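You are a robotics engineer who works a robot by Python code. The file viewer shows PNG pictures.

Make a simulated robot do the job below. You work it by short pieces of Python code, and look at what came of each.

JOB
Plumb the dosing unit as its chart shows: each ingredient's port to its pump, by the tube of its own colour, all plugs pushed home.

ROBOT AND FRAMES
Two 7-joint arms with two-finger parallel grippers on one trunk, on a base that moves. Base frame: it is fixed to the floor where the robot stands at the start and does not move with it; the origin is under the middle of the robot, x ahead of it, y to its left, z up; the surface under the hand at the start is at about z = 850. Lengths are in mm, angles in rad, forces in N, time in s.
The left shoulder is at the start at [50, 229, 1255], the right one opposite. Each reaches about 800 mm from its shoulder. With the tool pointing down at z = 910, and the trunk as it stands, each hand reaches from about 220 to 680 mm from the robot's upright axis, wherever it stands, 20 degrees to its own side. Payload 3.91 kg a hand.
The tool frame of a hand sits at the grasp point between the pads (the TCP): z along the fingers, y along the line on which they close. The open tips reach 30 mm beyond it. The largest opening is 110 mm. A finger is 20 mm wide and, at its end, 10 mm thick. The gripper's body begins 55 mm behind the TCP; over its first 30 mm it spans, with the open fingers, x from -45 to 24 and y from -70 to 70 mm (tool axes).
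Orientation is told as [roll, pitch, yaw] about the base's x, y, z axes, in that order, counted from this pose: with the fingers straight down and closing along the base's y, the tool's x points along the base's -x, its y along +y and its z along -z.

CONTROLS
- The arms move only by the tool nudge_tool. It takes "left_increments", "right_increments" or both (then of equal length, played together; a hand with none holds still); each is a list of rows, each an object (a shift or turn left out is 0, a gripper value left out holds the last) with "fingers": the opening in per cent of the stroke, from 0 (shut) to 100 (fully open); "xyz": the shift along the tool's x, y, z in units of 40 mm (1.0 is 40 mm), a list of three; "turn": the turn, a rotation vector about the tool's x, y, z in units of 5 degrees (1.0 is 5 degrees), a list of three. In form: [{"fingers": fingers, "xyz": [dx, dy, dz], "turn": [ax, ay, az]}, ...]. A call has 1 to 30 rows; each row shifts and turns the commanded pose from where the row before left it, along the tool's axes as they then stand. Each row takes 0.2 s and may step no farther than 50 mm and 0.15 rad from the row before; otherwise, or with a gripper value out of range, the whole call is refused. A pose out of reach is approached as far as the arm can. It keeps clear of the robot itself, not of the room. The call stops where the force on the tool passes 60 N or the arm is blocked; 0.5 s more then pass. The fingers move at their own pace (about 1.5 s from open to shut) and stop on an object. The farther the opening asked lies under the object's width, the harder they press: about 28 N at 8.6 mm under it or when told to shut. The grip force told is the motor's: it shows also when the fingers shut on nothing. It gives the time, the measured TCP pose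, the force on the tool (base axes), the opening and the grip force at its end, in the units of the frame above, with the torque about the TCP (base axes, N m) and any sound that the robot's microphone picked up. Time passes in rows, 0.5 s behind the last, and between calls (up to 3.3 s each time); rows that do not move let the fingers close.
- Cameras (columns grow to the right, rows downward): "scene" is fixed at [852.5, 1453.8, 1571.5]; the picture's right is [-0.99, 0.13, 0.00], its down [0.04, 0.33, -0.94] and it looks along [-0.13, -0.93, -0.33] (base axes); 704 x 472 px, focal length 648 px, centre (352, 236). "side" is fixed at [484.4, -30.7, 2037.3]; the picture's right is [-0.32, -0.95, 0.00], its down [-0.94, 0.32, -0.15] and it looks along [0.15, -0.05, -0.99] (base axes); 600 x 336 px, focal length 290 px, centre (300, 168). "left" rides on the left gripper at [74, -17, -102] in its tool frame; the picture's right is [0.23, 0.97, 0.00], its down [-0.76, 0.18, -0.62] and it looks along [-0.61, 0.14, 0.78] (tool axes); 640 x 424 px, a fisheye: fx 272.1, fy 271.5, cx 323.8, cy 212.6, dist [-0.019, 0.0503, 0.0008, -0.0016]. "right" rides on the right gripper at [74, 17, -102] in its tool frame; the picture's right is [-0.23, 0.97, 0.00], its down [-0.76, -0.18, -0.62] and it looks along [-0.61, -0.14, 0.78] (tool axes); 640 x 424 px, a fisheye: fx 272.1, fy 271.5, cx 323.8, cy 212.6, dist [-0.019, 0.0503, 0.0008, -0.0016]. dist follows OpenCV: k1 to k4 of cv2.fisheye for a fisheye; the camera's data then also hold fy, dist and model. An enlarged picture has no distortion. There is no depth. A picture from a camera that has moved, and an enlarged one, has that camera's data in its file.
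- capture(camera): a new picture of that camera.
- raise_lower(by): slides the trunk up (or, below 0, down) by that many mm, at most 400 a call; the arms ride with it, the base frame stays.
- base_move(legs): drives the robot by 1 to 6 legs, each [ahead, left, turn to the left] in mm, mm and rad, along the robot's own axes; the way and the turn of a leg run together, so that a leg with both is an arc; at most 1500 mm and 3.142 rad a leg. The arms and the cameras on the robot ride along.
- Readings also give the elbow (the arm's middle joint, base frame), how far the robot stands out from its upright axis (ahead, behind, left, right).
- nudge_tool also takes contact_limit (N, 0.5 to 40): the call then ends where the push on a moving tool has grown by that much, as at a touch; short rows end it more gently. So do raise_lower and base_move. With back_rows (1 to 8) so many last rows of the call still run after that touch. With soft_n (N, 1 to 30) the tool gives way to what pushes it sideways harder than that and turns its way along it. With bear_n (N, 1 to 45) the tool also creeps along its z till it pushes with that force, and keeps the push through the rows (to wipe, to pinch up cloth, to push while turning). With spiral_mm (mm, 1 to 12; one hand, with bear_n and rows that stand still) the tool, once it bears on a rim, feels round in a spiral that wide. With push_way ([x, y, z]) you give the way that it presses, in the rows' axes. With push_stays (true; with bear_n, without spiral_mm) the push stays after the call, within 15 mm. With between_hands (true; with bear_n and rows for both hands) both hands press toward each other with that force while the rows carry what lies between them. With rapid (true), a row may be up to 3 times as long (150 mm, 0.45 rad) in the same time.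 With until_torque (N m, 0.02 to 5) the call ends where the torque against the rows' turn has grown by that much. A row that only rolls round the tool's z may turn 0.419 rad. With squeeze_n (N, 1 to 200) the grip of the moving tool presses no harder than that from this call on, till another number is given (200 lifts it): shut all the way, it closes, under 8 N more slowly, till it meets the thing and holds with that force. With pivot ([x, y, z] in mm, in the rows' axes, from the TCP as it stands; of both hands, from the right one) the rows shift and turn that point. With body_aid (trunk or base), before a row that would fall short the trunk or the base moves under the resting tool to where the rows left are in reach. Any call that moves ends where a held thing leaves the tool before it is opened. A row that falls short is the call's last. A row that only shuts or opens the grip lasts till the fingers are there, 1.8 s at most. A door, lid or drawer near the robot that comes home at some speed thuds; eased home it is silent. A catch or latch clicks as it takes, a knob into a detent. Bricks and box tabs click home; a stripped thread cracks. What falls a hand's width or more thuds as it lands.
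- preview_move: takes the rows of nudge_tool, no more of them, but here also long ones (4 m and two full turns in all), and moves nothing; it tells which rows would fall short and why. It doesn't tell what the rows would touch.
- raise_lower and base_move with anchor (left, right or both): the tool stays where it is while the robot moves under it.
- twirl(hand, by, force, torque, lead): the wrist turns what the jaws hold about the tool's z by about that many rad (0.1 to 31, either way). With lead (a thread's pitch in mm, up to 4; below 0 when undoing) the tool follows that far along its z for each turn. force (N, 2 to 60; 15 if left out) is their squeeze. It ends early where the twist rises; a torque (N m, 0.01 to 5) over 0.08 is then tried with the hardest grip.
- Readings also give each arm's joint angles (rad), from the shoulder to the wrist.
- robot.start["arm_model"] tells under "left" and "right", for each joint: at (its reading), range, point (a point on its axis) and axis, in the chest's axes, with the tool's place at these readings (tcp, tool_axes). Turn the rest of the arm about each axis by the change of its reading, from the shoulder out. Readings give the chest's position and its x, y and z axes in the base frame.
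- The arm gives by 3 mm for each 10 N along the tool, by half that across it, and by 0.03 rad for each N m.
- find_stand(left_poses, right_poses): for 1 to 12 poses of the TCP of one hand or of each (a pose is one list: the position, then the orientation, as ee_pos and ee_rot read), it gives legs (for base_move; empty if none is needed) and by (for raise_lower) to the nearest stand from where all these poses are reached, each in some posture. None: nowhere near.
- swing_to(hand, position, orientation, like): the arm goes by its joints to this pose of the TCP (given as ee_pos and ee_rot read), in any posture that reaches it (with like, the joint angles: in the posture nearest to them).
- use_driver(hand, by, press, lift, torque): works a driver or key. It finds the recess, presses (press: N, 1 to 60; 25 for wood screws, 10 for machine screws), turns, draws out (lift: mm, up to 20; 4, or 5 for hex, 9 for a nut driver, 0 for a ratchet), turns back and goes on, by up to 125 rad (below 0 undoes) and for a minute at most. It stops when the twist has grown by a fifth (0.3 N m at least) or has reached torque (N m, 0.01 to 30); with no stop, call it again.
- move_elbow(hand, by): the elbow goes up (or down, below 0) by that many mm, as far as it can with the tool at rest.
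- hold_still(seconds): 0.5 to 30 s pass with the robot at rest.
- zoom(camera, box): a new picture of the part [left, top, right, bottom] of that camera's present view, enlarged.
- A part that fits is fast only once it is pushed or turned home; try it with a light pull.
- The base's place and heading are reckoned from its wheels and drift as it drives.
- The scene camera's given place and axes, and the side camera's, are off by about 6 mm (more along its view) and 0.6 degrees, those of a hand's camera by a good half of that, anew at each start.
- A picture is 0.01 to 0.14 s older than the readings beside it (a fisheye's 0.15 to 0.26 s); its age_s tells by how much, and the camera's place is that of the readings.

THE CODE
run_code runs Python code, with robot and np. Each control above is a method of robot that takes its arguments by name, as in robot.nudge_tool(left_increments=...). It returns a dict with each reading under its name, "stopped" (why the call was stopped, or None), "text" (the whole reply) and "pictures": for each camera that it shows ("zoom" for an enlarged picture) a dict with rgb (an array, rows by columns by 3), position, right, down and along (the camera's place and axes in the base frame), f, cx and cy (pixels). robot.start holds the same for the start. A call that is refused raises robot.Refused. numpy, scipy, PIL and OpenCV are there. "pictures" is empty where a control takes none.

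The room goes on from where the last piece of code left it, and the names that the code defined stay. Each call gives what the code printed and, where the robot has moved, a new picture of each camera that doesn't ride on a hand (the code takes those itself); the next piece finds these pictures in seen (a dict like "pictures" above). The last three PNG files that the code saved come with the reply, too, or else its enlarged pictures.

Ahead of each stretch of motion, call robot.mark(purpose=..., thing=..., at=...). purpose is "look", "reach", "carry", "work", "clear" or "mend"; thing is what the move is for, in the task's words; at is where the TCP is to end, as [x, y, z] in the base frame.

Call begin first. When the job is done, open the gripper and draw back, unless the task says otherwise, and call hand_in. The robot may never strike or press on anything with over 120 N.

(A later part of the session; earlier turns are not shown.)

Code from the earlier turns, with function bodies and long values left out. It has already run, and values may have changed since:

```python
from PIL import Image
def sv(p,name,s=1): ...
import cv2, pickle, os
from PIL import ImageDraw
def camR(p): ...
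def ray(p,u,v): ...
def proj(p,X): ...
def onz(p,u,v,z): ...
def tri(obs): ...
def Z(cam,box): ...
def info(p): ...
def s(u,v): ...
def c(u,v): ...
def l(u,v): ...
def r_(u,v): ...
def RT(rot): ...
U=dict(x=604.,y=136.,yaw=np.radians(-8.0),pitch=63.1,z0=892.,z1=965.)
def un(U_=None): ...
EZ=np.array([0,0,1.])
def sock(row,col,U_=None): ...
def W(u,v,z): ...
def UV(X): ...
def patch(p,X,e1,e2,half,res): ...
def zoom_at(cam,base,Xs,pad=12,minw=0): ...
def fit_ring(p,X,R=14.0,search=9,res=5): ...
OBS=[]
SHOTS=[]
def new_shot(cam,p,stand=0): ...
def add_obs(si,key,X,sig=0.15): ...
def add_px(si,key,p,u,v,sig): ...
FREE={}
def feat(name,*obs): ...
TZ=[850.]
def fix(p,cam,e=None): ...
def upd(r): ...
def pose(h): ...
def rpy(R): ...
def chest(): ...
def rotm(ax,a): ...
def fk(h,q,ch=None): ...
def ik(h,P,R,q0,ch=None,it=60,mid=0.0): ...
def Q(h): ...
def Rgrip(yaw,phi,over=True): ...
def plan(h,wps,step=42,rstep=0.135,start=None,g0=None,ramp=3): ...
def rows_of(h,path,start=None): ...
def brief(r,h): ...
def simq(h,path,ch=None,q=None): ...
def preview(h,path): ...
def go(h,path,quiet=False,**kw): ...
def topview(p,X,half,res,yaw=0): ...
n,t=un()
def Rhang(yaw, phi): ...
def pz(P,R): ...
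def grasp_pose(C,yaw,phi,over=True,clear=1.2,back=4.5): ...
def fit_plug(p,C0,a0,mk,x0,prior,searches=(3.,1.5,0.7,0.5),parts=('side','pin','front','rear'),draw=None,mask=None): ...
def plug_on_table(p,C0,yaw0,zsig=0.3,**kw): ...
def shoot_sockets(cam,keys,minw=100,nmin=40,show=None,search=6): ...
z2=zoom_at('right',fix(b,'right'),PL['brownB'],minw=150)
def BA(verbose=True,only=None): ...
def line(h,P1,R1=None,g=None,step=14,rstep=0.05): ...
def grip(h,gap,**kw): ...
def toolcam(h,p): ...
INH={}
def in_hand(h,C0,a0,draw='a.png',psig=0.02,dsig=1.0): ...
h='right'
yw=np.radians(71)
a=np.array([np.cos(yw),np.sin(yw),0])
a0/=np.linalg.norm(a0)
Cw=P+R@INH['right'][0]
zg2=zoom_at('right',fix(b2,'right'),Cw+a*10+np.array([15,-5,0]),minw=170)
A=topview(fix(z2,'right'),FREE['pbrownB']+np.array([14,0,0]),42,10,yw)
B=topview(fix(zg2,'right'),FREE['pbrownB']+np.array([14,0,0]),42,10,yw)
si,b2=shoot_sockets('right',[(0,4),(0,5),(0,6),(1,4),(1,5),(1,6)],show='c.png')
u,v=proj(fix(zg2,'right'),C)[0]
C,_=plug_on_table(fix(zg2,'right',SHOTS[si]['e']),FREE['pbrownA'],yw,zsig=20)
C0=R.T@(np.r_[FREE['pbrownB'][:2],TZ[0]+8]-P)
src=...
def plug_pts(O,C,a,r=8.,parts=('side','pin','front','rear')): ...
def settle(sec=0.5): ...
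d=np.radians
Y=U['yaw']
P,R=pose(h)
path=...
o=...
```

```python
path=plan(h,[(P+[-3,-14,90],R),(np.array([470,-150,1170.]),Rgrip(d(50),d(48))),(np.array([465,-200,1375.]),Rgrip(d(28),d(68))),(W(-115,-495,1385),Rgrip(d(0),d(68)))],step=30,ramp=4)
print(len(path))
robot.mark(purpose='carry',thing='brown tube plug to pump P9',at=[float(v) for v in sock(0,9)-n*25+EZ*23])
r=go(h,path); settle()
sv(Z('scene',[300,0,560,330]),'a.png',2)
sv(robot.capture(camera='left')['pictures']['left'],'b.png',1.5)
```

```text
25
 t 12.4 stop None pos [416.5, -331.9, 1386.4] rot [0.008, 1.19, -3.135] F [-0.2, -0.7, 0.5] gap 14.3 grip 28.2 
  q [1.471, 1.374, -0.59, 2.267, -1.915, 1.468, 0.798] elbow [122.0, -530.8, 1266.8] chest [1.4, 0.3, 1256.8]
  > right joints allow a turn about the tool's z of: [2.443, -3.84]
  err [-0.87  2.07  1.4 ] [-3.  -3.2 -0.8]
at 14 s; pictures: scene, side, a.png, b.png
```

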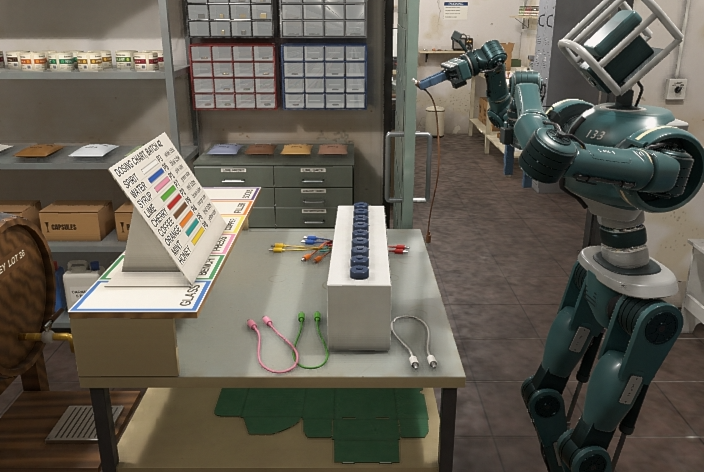

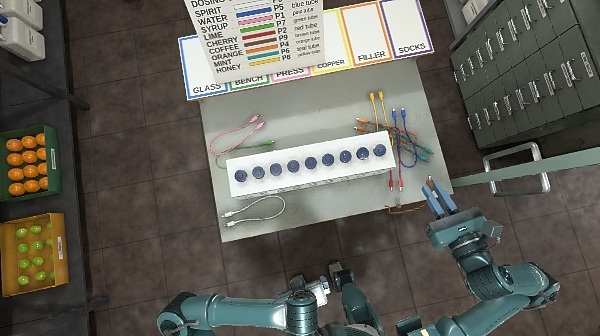

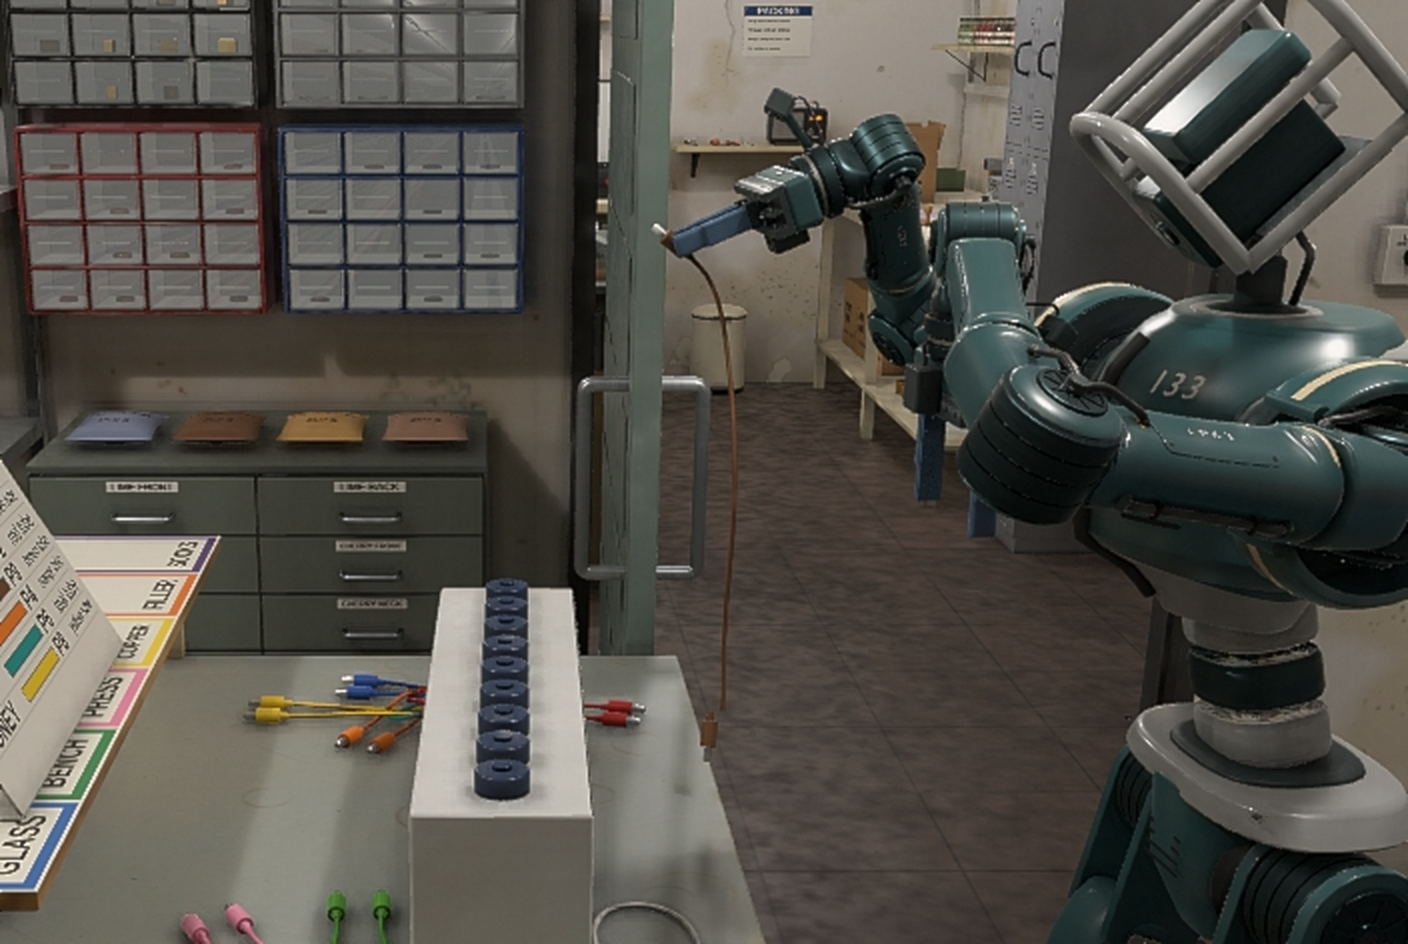

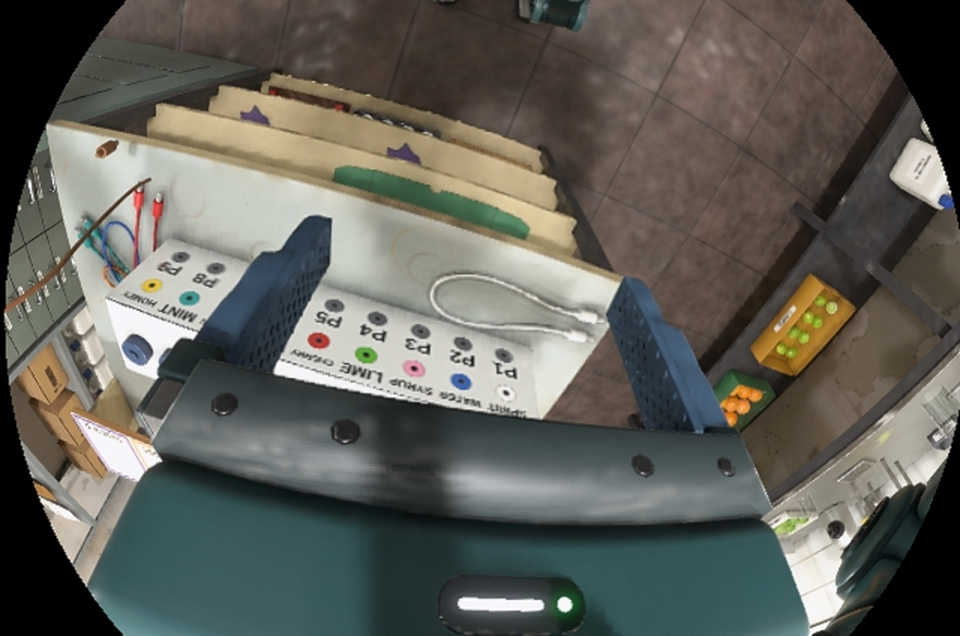

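```python
def plug_pose(h,tip,a_w,phi_hint=None,roll=0.):
    """TCP pose that puts the held plug's pin tip at tip, pointing along a_w, fingers closing level"""
    C,a=INH[h]; y=np.array([0,1.,0]); y=y-a*(a@y); y/=np.linalg.norm(y); T=np.array([a,y,np.cross(a,y)]).T
    yw_=np.cross(EZ,a_w); yw_/=np.linalg.norm(yw_)
    if a[0]>0: yw_=-yw_
    yw_=rotm(a_w,roll)@yw_
    R=np.array([a_w,yw_,np.cross(a_w,yw_)]).T@T.T
    return tip-R@(C+28*a),R
n,t=un()
Pp,Rp=plug_pose(h,sock(0,9)-n*50+EZ*4,n); print(Pp,rpy(Rp),UV(Pp))
path=plan(h,[(W(-150,-502,1345),Rgrip(Y,d(64))),(W(-150,-504,1060),Rgrip(Y,d(38))),(Pp+EZ*22-n*32,Rp),(Pp,Rp)],step=32,ramp=4)
preview(h,path)
r=go(h,path); settle()
si,b=shoot_sockets('right',[(0,9),(0,8),(0,7),(1,9),(1,8),(1,7),(0,6)],show='c.png'); sv(b,'b.png',1.5)
si2,_=shoot_sockets('left',[(0,9),(0,8),(1,8),(1,9),(0,1),(1,1),(0,5),(1,5)],minw=70)
BA()
in_hand(h,*INH[h])
```

```text
[ 437.81 -346.32  918.78] [0.   0.51 2.99] [ -92.97 -504.23  918.78]
preview 19 rows: right hand would fall short: row 6, 7, 8, 10 (row 6: joint 4 at its end (1 is at the shoulder); short by 7.0 mm and 0.0 rad; another posture of the arm reaches the last pose; with body_aid the robot looks for a place from which the rows are in reach)
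 t 18.9 stop None pos [382.0, -337.2, 1257.6] rot [-0.001, 0.962, 2.997] F [0.1, 0.7, 0.3] gap 14.3 grip 27.9 
  q [1.255, 1.614, -0.716, 2.51, -1.96, 1.393, 1.063] elbow [53.6, -540.0, 1271.1] chest [1.4, 0.3, 1256.8]
  > right hand out of reach, approached as far as the arm can: row 7 (row 7: joint 4 at its end (1 is at the shoulder); short by 32.0 mm and 0.052 rad)
  > right joints allow a turn about the tool's z of: [1.92, -4.014]
  err [-55.81   9.12 338.82] [ -65.1 -444.4    5.7]
right (0, 9) none
right (0, 8) [ 0.38 -1.36] 13.9 17 REJ
right (0, 7) none
right (1, 9) none
right (1, 8) [-1.02  4.11] 13.69 11 REJ
right (1, 7) [ 1.84 -4.47] 14.2 72 
right (0, 6) [ 2.24 -5.82] 13.92 63 
left (0, 9) [-0.17 -0.83] 14.03 72 
left (0, 8) [ 0.01 -0.72] 14.04 72 
left (1, 8) [-0.04 -0.63] 14.12 72 
left (1, 9) [-0.05 -0.64] 14.21 72 
left (0, 1) [ 0.33 -0.65] 14.05 72 
left (1, 1) [ 0.17 -0.6 ] 14.27 72 
left (0, 5) [ 0.01 -0.83] 14.13 72 
left (1, 5) [ 0.22 -0.49] 14.17 72 
left [ 1.4  -2.48  0.4   2.71  3.27  4.57] sd [1.27 1.25 1.32 1.92 1.88 1.97]
right [-0.14 -0.34 -0.26 -0.08  4.24  2.18] sd [0.68 0.8  1.   1.91 1.62 2.11]
U {'x': 602.9688, 'y': 139.1002, 'yaw': -0.145, 'pitch': 63.1234, 'z0': 891.9875, 'z1': 965.1054} table 850.07 sd [0.18 1.06 0.98 0.96] [1.09 1.2  2.16] rms 0.39
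last e [ 0.06 -0.02  0.05  0.25  0.13  0.16]
in hand [ 1.6  -0.41 29.38] [ 0.87 -0.01  0.49] d(ax,lat,up) [ 0.84 -0.69  1.75] pitch,yaw deg [ 0.25 -0.11] inl 36 / 62
at 33 s; pictures: scene, side, c.png, b.png, a.png
```

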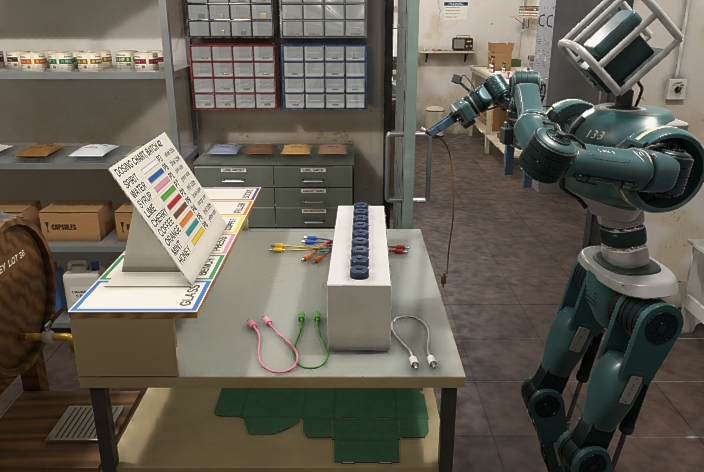

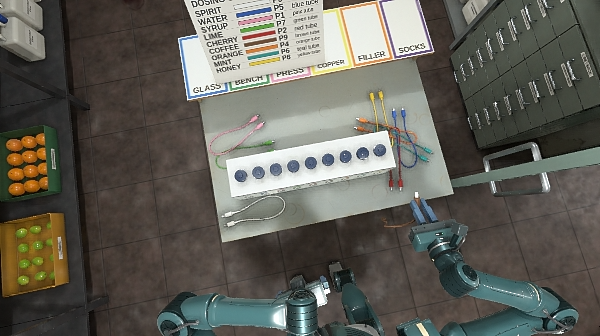

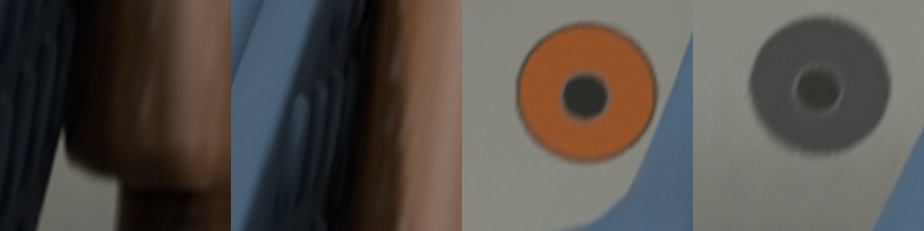

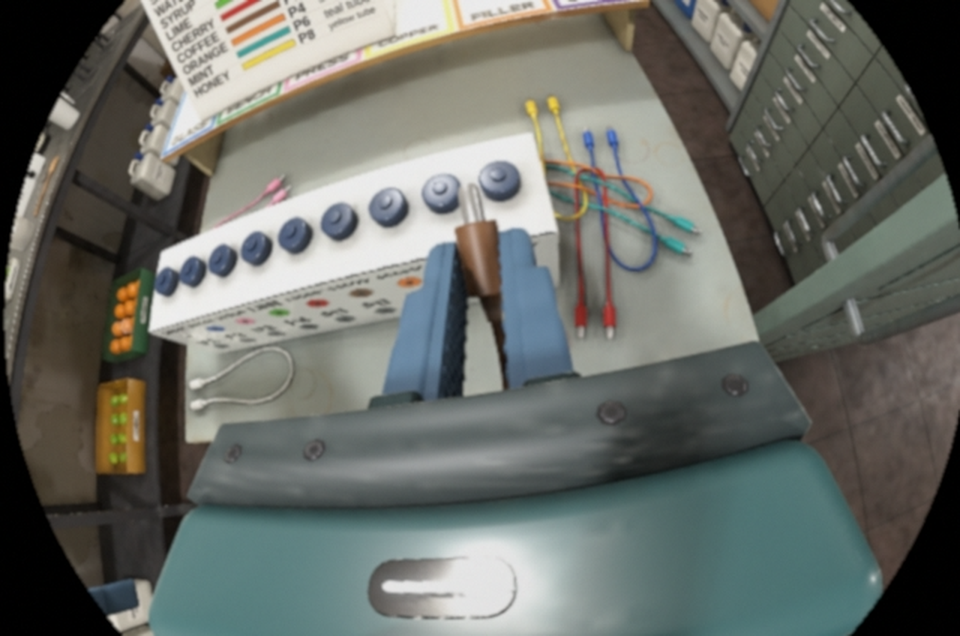

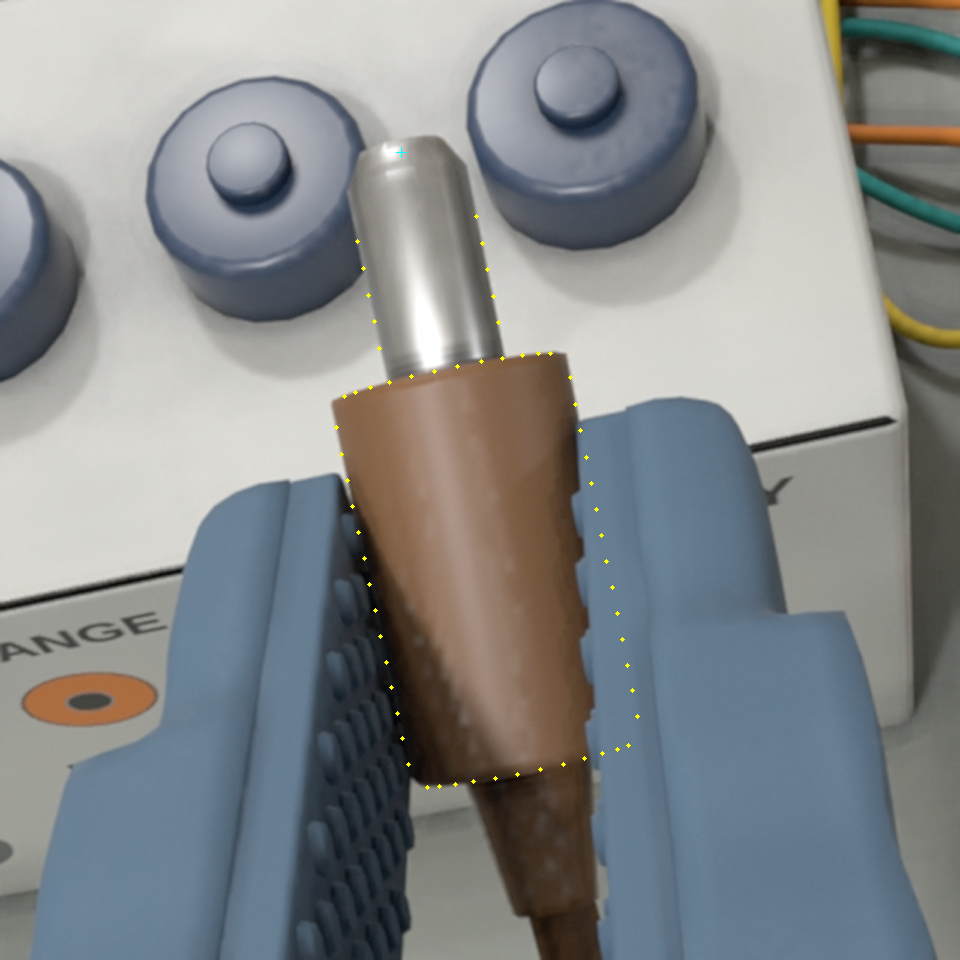

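```python
HEAP1=fix(Z('right',[345,55,475,235]),'right'); im=topview(HEAP1,np.array([650,-500,856.]),210,3.2,0); Image.fromarray(np.rot90(im).copy()).save('a.png')
INH[h]=(np.array([1.9,0,27.75]),a0)
def check(h,path):
    k=int(np.ceil(len(path)/30)); pp=path[::-1][::k][::-1]
    tx=robot.preview_move(**{h+'_increments':rows_of(h,pp)})['text']; ok='every row is in reach' in tx
    print('preview',len(path),'rows:',tx); return ok
Pp,Rp=plug_pose(h,sock(0,9)-n*50+EZ*4,n)
path=plan(h,[(W(-135,-504,1170),Rgrip(Y,d(36))),(Pp+EZ*40-n*32,Rp),(Pp,Rp)],step=34,ramp=3)
if check(h,path):
    r=go(h,path); settle()
    si,b=shoot_sockets('right',[(0,9),(0,8),(0,7),(1,9),(1,8),(1,7)],show='c.png'); sv(b,'b.png',1.5)
    BA()
```

```text
preview 13 rows: every row is in reach
 t 41.5 stop None pos [440.6, -347.4, 919.9] rot [0.006, 0.526, 2.998] F [-0.9, 0.3, 0.1] gap 14.3 grip 27.7 
  q [0.744, 1.267, -1.225, 2.019, -2.485, 0.997, 1.133] elbow [128.4, -522.3, 1180.5] chest [1.1, -0.1, 1257.9]
  > right joints allow a turn about the tool's z of: [1.92, -4.363]
  err [ 3.11 -0.46  0.82] [-5.6 -2.2 -0.1]
right (0, 9) [ 0.14 -2.75] 13.89 72 
right (0, 8) [ 1.03 -2.79] 13.91 72 
right (0, 7) [ 2.05 -2.86] 13.97 72 
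right (1, 8) [ 1.32 -1.88] 13.94 72 
right (1, 7) [ 2.4  -2.09] 14.08 72 
left [ 0.84 -2.5   0.82  2.81  3.58  4.22] sd [1.17 1.21 1.2  1.87 1.84 1.89]
right [-0.03  0.13  0.15  0.9   4.62  1.46] sd [0.56 0.67 0.94 1.47 1.37 1.95]
U {'x': 602.8631, 'y': 138.6682, 'yaw': -0.1445, 'pitch': 63.0602, 'z0': 892.0226, 'z1': 965.0797} table 850.12 sd [0.17 1.04 0.96 0.96] [1.08 1.16 2.05] rms 0.39
last e [ 0.14  0.34  0.45  0.15  0.37 -0.13]
at 46 s; pictures: scene, side, a.png, c.png, b.png
```

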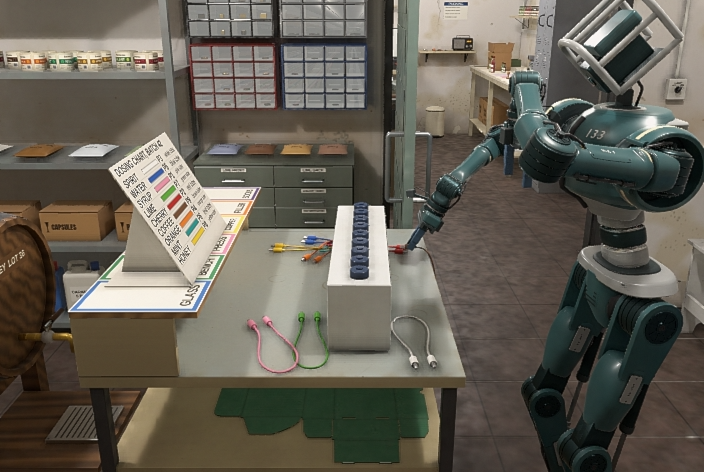

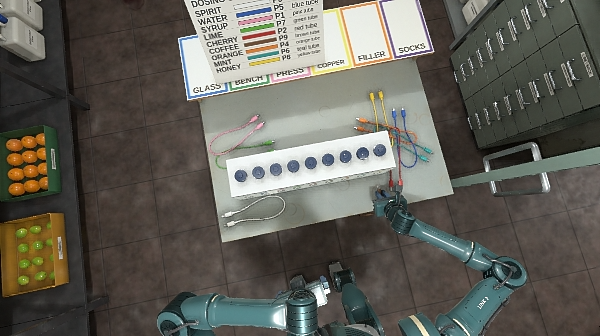

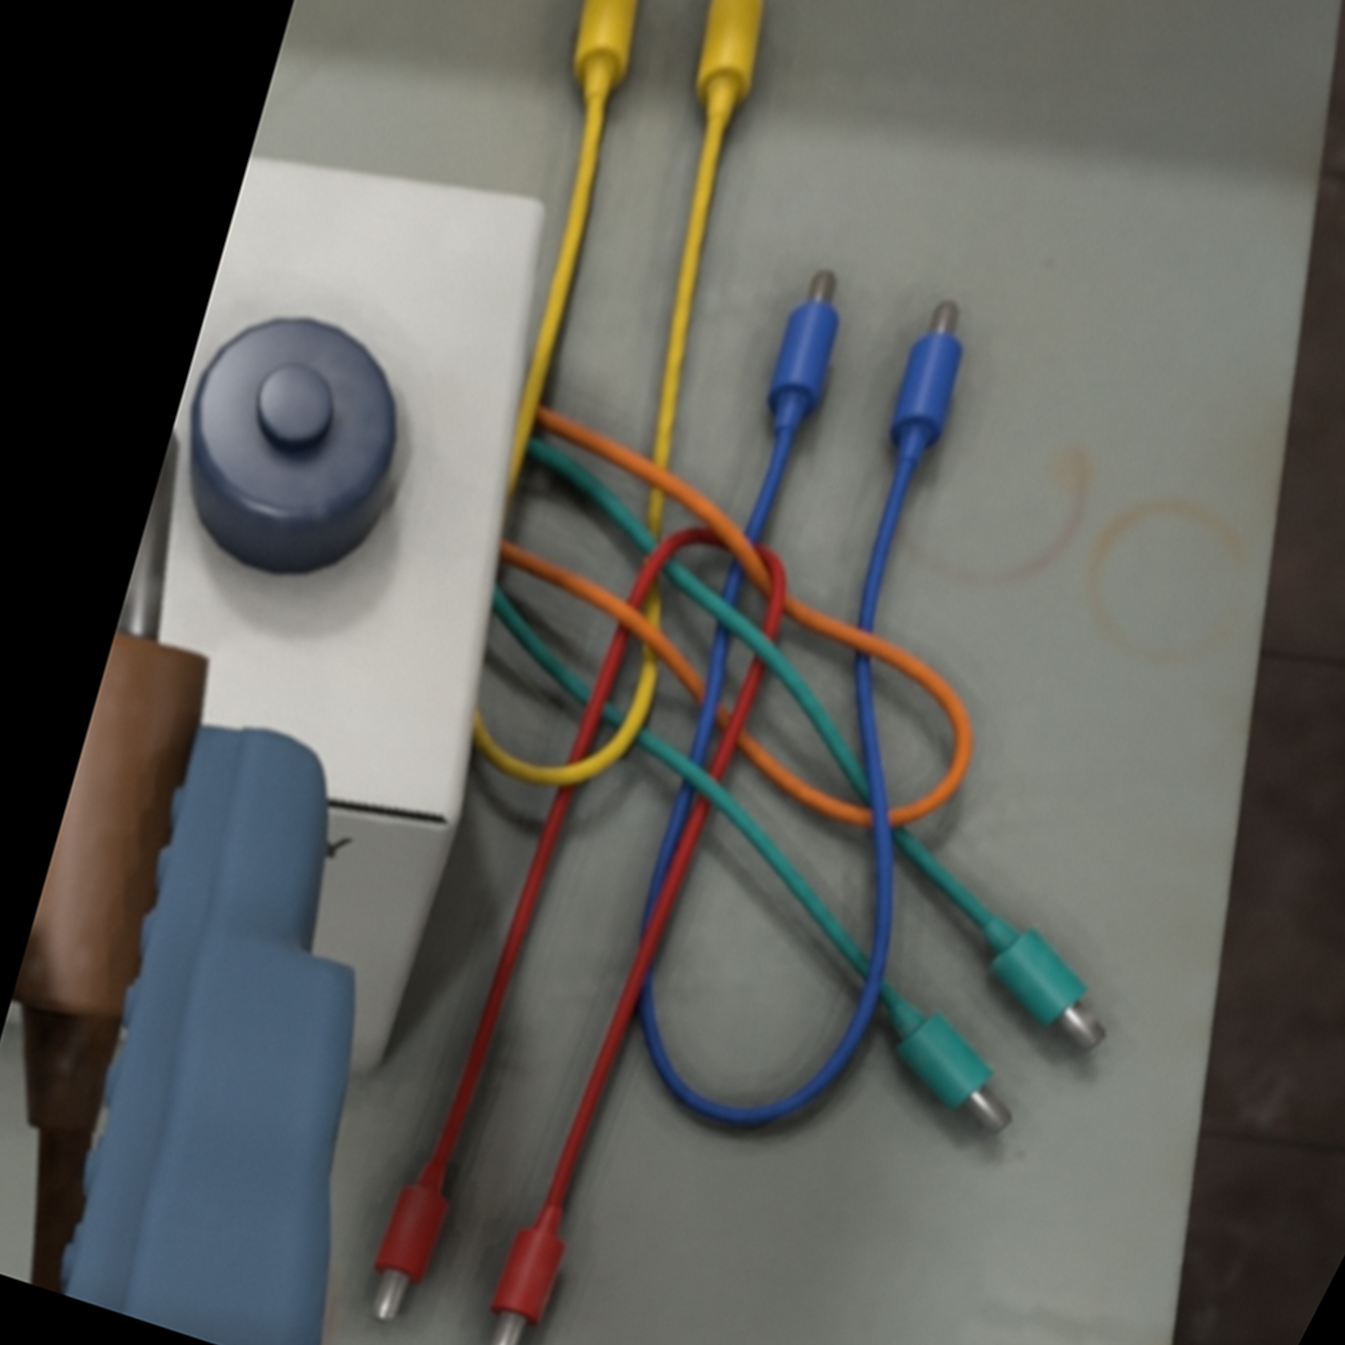

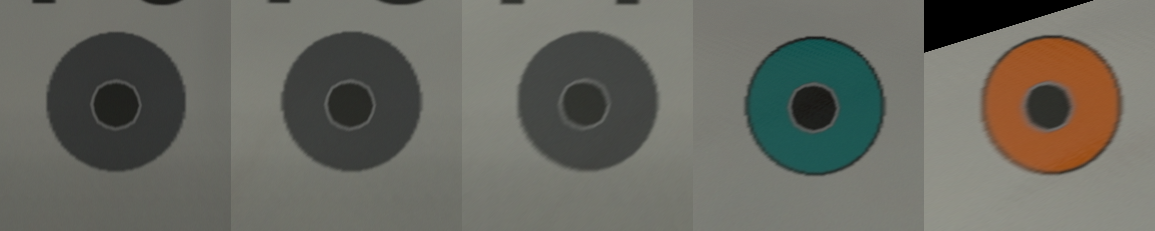

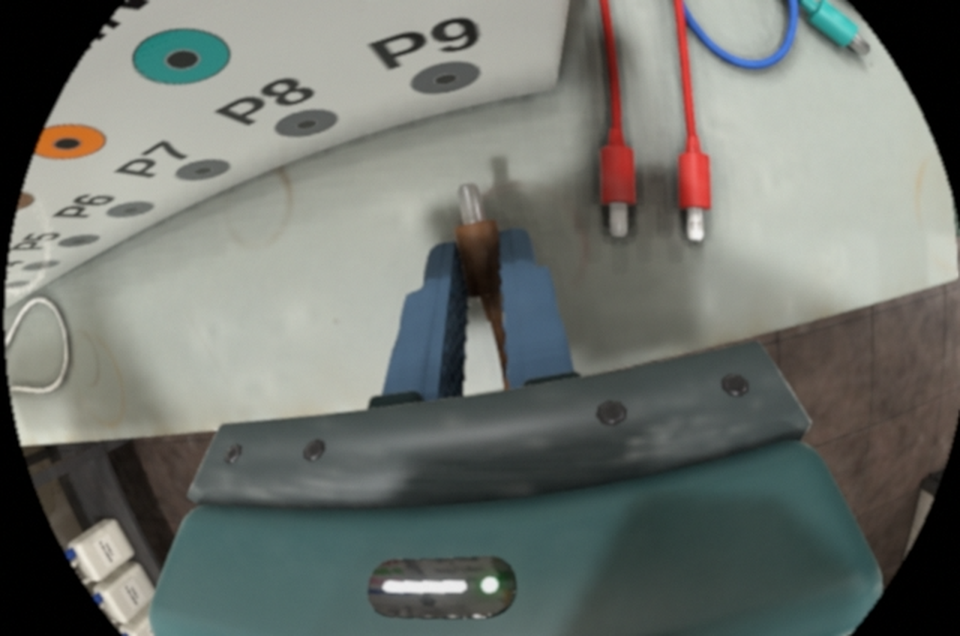

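```python
def vis_pose(h,b,e=None):
    bw=fix(b,h,e); bt=toolcam(h,b); Rw=camR(bw); Rt=camR(bt); R=Rw@Rt.T
    return np.array(bw['position'])-R@np.array(bt['position']),R
def go_from(h,start,wps,kw={},**pk):
    path=plan(h,wps,start=start,**pk); rows=rows_of(h,path,start); assert len(rows)<=30
    r=upd(robot.nudge_tool(**{h+'_increments':rows},**kw)); brief(r,h); return r
def tip_of(h,PR):
    C,a=INH[h]; return PR[0]+PR[1]@(C+28*a),PR[1]@a
def report(h,PR,k):
    tp,aw=tip_of(h,PR); n,t=un(); dd=tp-sock(*k); print('tip-socket (in,left,up)',np.array([dd@n,dd@t,dd[2]]),'axis yaw,pitch deg',np.degrees([aw@t,aw[2]]))
n,t=un()
C_,a_=INH[h]; in_hand(h,C_,a_,dsig=0.1,psig=0.004,draw=None)
PR=vis_pose(h,b,SHOTS[si]['e']); print(PR[0],pose(h)[0]); report(h,PR,(0,9))
r=go_from(h,PR,[plug_pose(h,sock(0,9)-n*4.5,n)],step=16,rstep=0.05,ramp=2); settle()
si,b=shoot_sockets('right',[(0,9),(0,8),(0,7),(0,6)],show='c.png',nmin=30)
BA(); PR=vis_pose(h,b,SHOTS[si]['e']); report(h,PR,(0,9)); report(h,pose(h),(0,9))
sv(zoom_at('right',fix(b,'right'),sock(0,9)-n*12,minw=110),'a.png',1.5)
bl=robot.capture(camera='left')['pictures']['left']; zl=zoom_at('left',fix(bl,'left'),sock(0,9)-n*12,minw=70); sv(zl,'b.png',1.5)
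```

```text
in hand [ 1.47 -0.33 28.69] [ 0.87 -0.    0.5 ] d(ax,lat,up) [ 0.1  -0.33  1.03] pitch,yaw deg [-0.05 -0.1 ] inl 32 / 62
[ 439.93 -347.92  920.43] [ 440.3 -347.3  920.3]
tip-socket (in,left,up) [-47.48  -0.25   4.43] axis yaw,pitch deg [0.05 0.21]
 t 48.7 stop None pos [482.9, -352.3, 916.5] rot [-0.007, 0.524, 2.992] F [-0.1, 0.0, 0.3] gap 14.3 grip 28.4 
  q [0.848, 1.18, -1.265, 1.862, -2.398, 0.976, 1.038] elbow [158.4, -508.8, 1169.5] chest [0.2, -0.3, 1253.5]
  > right joints allow a turn about the tool's z of: [2.793, -4.538]
right (0, 9) [ 0.42 -0.9 ] 13.99 72 
right (0, 8) [ 0.77 -1.16] 13.97 72 
right (0, 7) [ 1.19 -1.01] 14.04 72 
right (0, 6) [ 1.53 -1.08] 13.99 69 
left [ 0.85 -2.49  0.8   2.77  3.51  4.28] sd [1.16 1.21 1.18 1.87 1.82 1.86]
right [-0.06  0.16  0.24  0.89  4.67  1.4 ] sd [0.53 0.66 0.92 1.47 1.27 1.91]
U {'x': 602.9214, 'y': 138.6424, 'yaw': -0.1446, 'pitch': 63.0658, 'z0': 892.0286, 'z1': 965.0872} table 850.12 sd [0.16 1.03 0.95 0.96] [1.06 1.15 2.  ] rms 0.38
last e [-0.11  0.11  0.28 -0.16  0.03 -0.28]
tip-socket (in,left,up) [-4.69  1.67 -0.17] axis yaw,pitch deg [0.04 0.18]
tip-socket (in,left,up) [-4.69  1.83  0.12] axis yaw,pitch deg [0.01 0.11]
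at 51 s; pictures: scene, side, c.png, a.png, b.png
```

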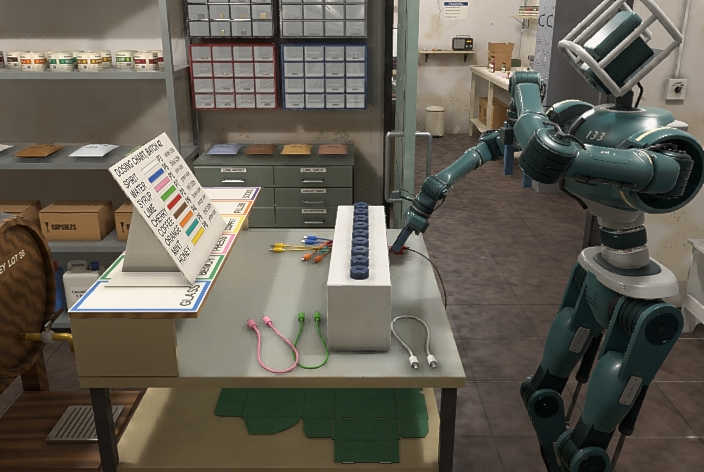

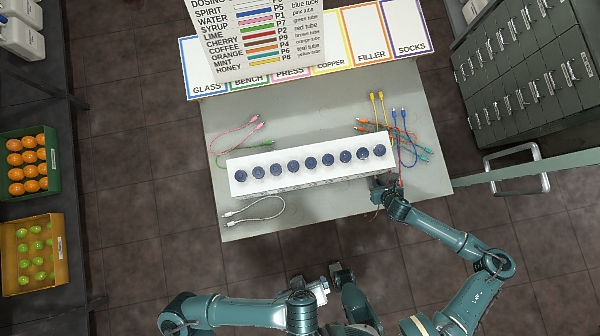

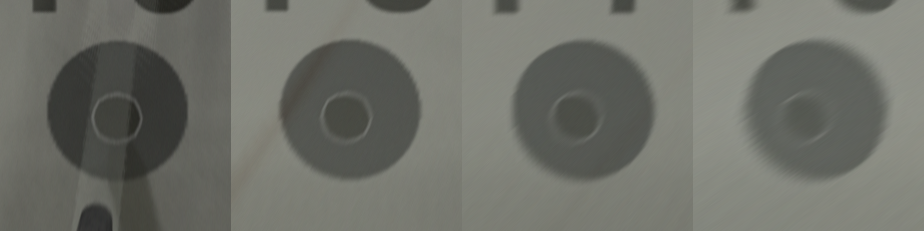

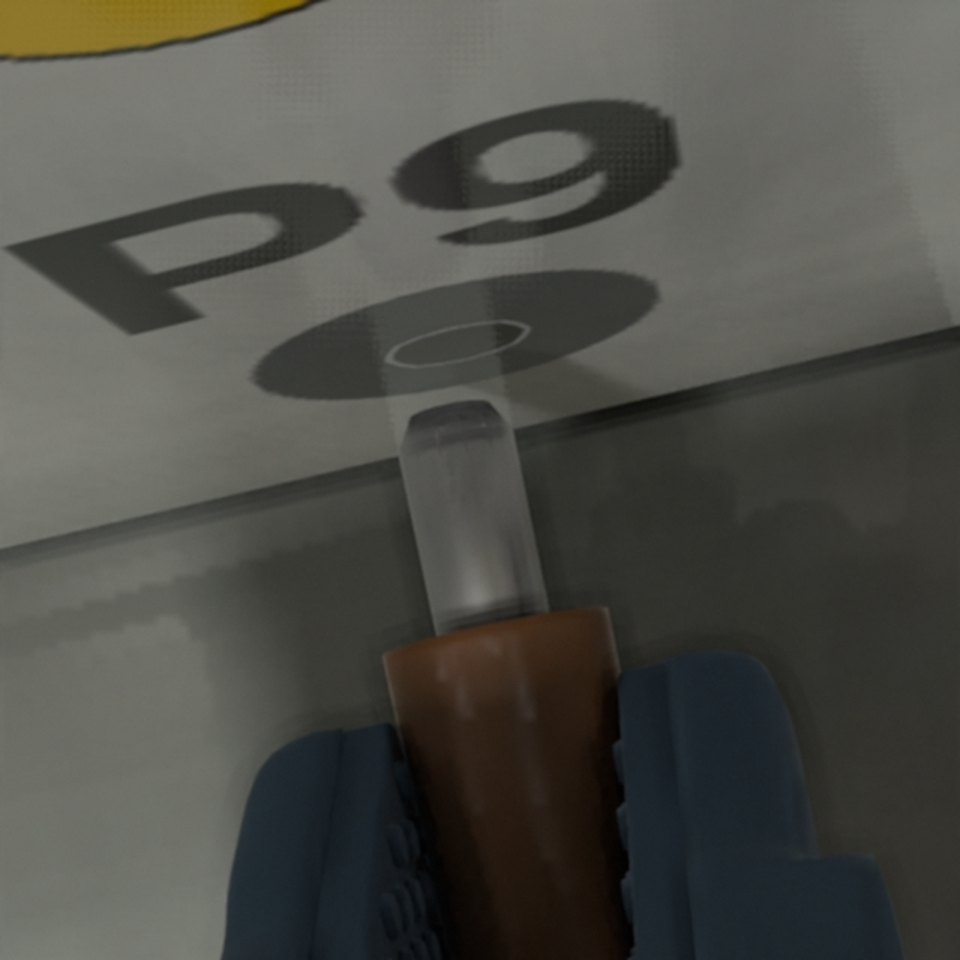

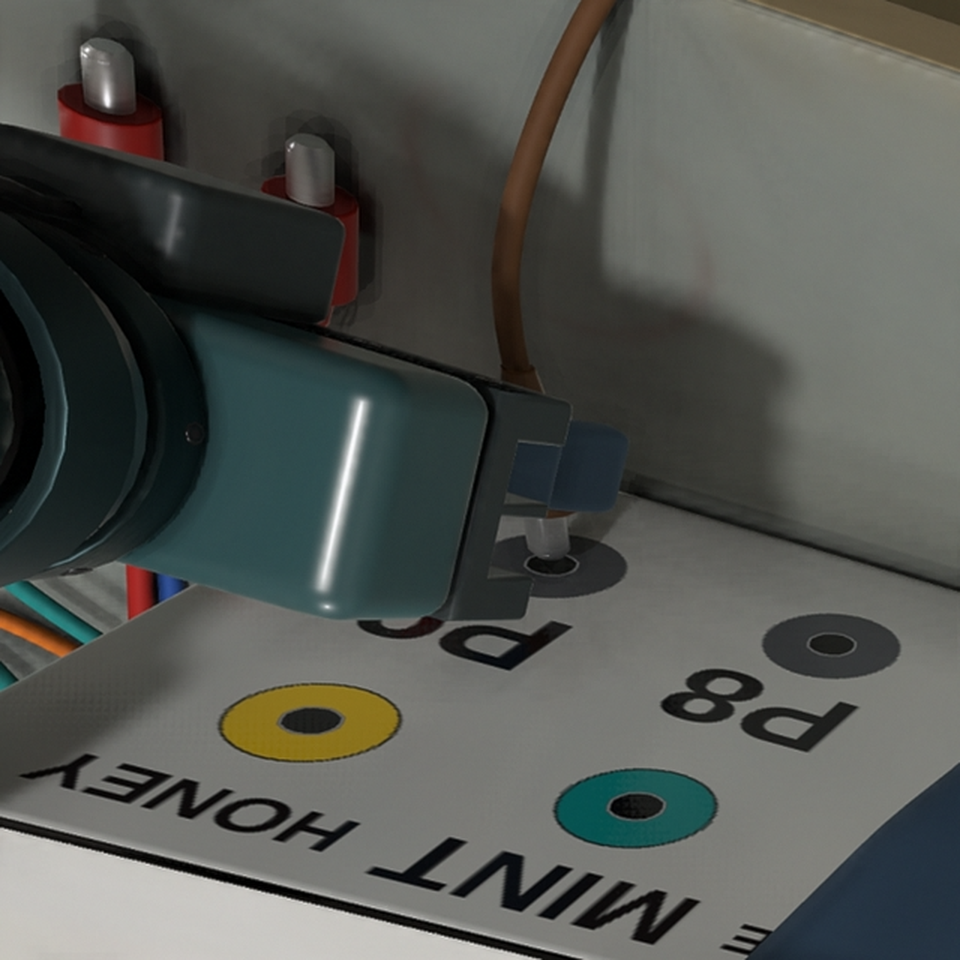

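```python
si2,bl=shoot_sockets('left',[(0,8),(1,8),(1,9),(0,5),(1,5),(0,1),(1,1)],minw=70); BA(verbose=False)
PR=vis_pose(h,b,SHOTS[si]['e']); report(h,PR,(0,9)); n,t=un()
zlf=fix(zl,'left',SHOTS[si2]['e']); Cw=PR[0]+PR[1]@INH[h][0]; aw=PR[1]@INH[h][1]
x,_,_,ni,nt=fit_plug(zlf,Cw,aw,lambda x:(Cw+EZ*x[0],aw,8.),[0.],lambda x:[x[0]/5],parts=('pin',),searches=(2,1,0.7),draw='a.png'); print('height offset by left camera',x,ni,nt)
im=Image.open('a.png'); dr=ImageDraw.Draw(im); u,v=proj(zlf,sock(0,9))[0]*1.5; dr.ellipse([u-2,v-2,u+2,v+2],fill=(255,0,0)); im.crop((450,450,650,650)).resize((800,800),Image.LANCZOS).save('a.png')
```

```text
left (0, 8) [ 0.02 -0.29] 14.04 72 
left (1, 8) [-0.05 -0.29] 14.13 72 
left (1, 9) [-0.01 -0.31] 14.22 72 
left (0, 5) [-0.03 -0.37] 14.14 72 
left (1, 5) [ 0.12 -0.21] 14.17 72 
left (0, 1) [ 0.2  -0.25] 14.06 72 
left (1, 1) [ 0.05 -0.29] 14.28 72 
tip-socket (in,left,up) [-4.69  1.66 -0.16] axis yaw,pitch deg [0.03 0.18]
height offset by left camera [1.72] 4 10
at 51 s; pictures: a.png
```

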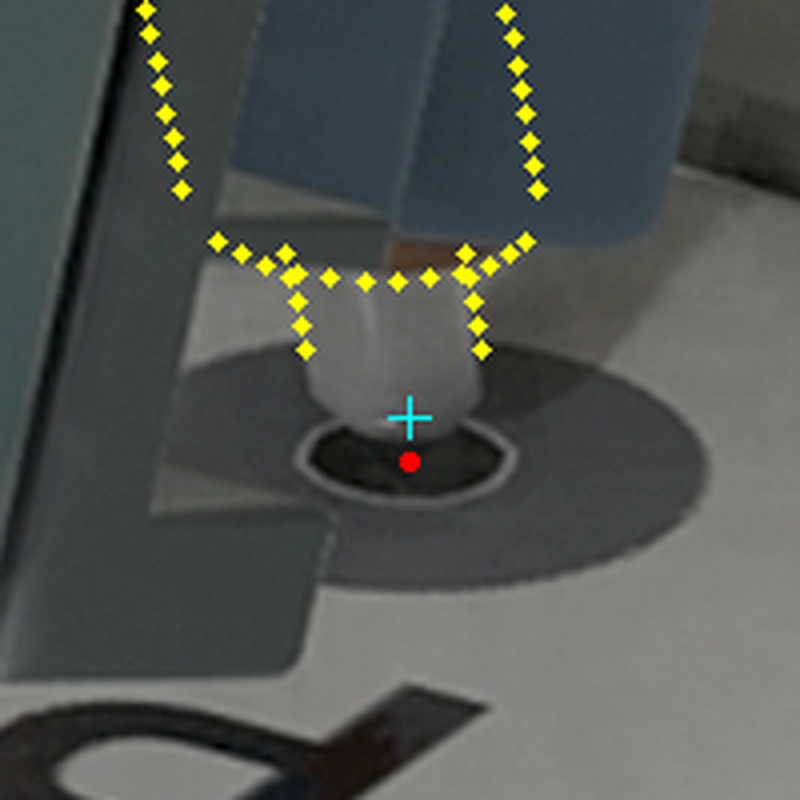

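```python
INH[h]=(INH[h][0]+PR[1].T@EZ*1.4,INH[h][1])
def push_rows(h,PR,k,depths,lat=(0,0)):
    n,t=un(); path=[plug_pose(h,sock(*k)+n*dp+t*lat[0]+EZ*lat[1],n)+(None,) for dp in depths]; return rows_of(h,path,PR)
def Fu(r,h):
    n,t=un(); F=np.array(r[h+'_wrist_force']); return np.array([F@n,F@t,F[2]])
robot.mark(purpose='work',thing='brown plug into pump P9',at=[float(v) for v in plug_pose(h,sock(0,9)+n*15,n)[0]])
r=upd(robot.nudge_tool(right_increments=push_rows(h,PR,(0,9),[-3.5,-2,0,2,4,6,8,10,12,13.5,15,16.5]),contact_limit=10)); brief(r,h); print(Fu(r,h),r['right_wrist_torque'])
report(h,pose(h),(0,9))
b=robot.capture(camera='right')['pictures']['right']; sv(zoom_at('right',fix(b,'right'),sock(0,9)-n*12,minw=110),'a.png',1.5)
```

```text
t 53.5 stop stopped in row 12 (right hand): the force on the tool changed by as much as was asked; the commanded pose now lies on the row's line, as far along as the tool got pos [497.0, -355.3, 915.0] rot [0.003, 0.51, 3.003] F [-2.8, 1.8, -0.2] gap 14.3 grip 27.9 
  q [0.867, 1.143, -1.257, 1.794, -2.354, 0.984, 0.974] elbow [164.8, -503.0, 1164.3] chest [0.1, -0.1, 1253.5]
  > right joints allow a turn about the tool's z of: [2.793, -4.189]
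  > stopped in row 12 (right hand): the force on the tool changed by as much as was asked; the commanded pose now lies on the row's line, as far along as the tool got
[-3.03  1.38 -0.2 ] [0.03, 0.06, 0.08]
tip-socket (in,left,up) [ 9.67  0.99 -0.28] axis yaw,pitch deg [ 0.35 -0.7 ]
at 54 s; pictures: scene, side, a.png
```

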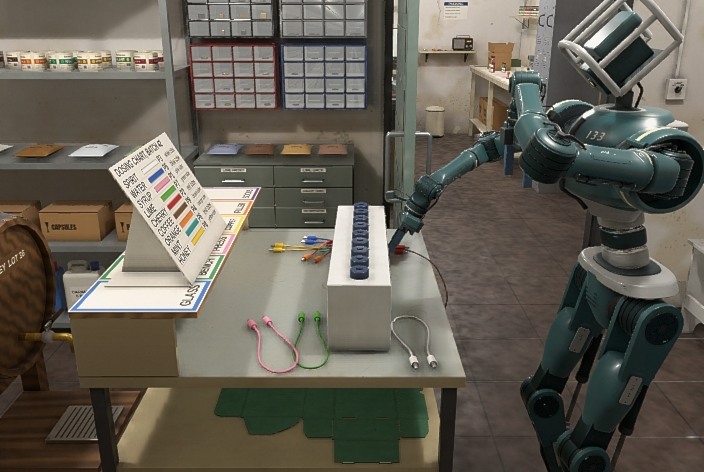

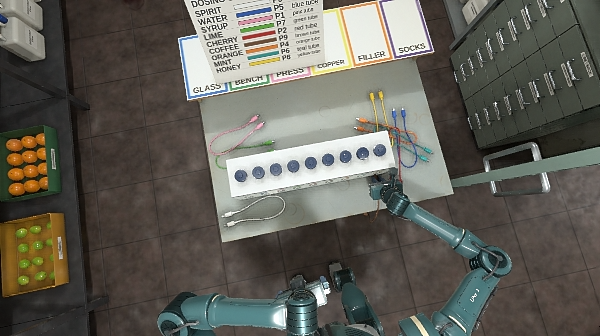

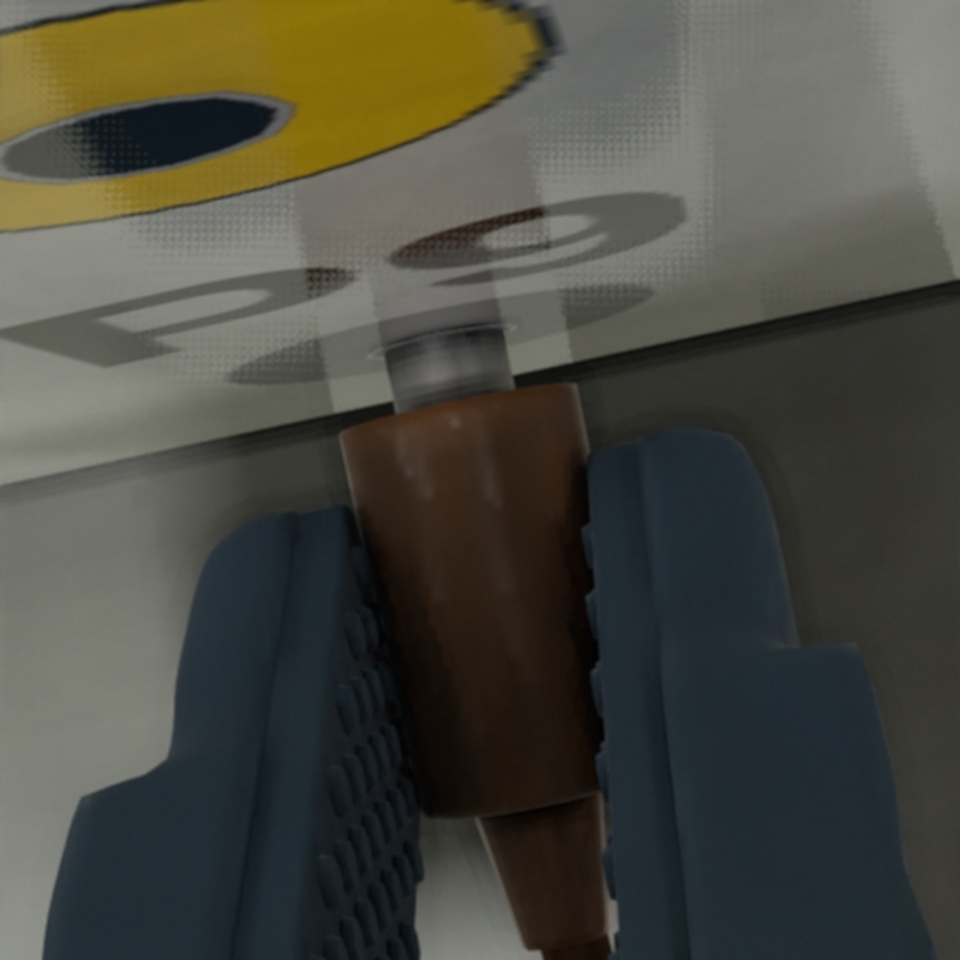

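```python
def along(h,dists,**kw):
    P,R=pose(h); n,t=un(); v=R.T@n
    r=upd(robot.nudge_tool(**{h+'_increments':[dict(xyz=[float(x) for x in v*dd/40]) for dd in dists]},**kw)); brief(r,h); print('  F(in,left,up)',Fu(r,h),'T',r[h+'_wrist_torque']); return r
r=along(h,[1.5]*7,contact_limit=24)
report(h,pose(h),(0,9))
b=robot.capture(camera='right')['pictures']['right']; sv(zoom_at('right',fix(b,'right'),sock(0,9)-n*12,minw=110),'a.png',1.5)
```

```text
t 55.3 stop None pos [502.1, -357.6, 914.9] rot [0.002, 0.505, 2.994] F [-11.2, 2.7, 1.2] gap 14.3 grip 27.9 
  q [0.876, 1.126, -1.253, 1.768, -2.34, 0.991, 0.96] elbow [171.3, -500.9, 1164.0] chest [-0.2, 0.3, 1253.4]
  > right joints allow a turn about the tool's z of: [2.793, -4.189]
  > heard: snap
  F(in,left,up) [-11.47   1.06   1.2 ] T [0.03, 0.29, 0.02]
tip-socket (in,left,up) [14.94 -0.9  -0.6 ] axis yaw,pitch deg [-0.13 -0.98]
at 55 s; pictures: scene, side, a.png
```

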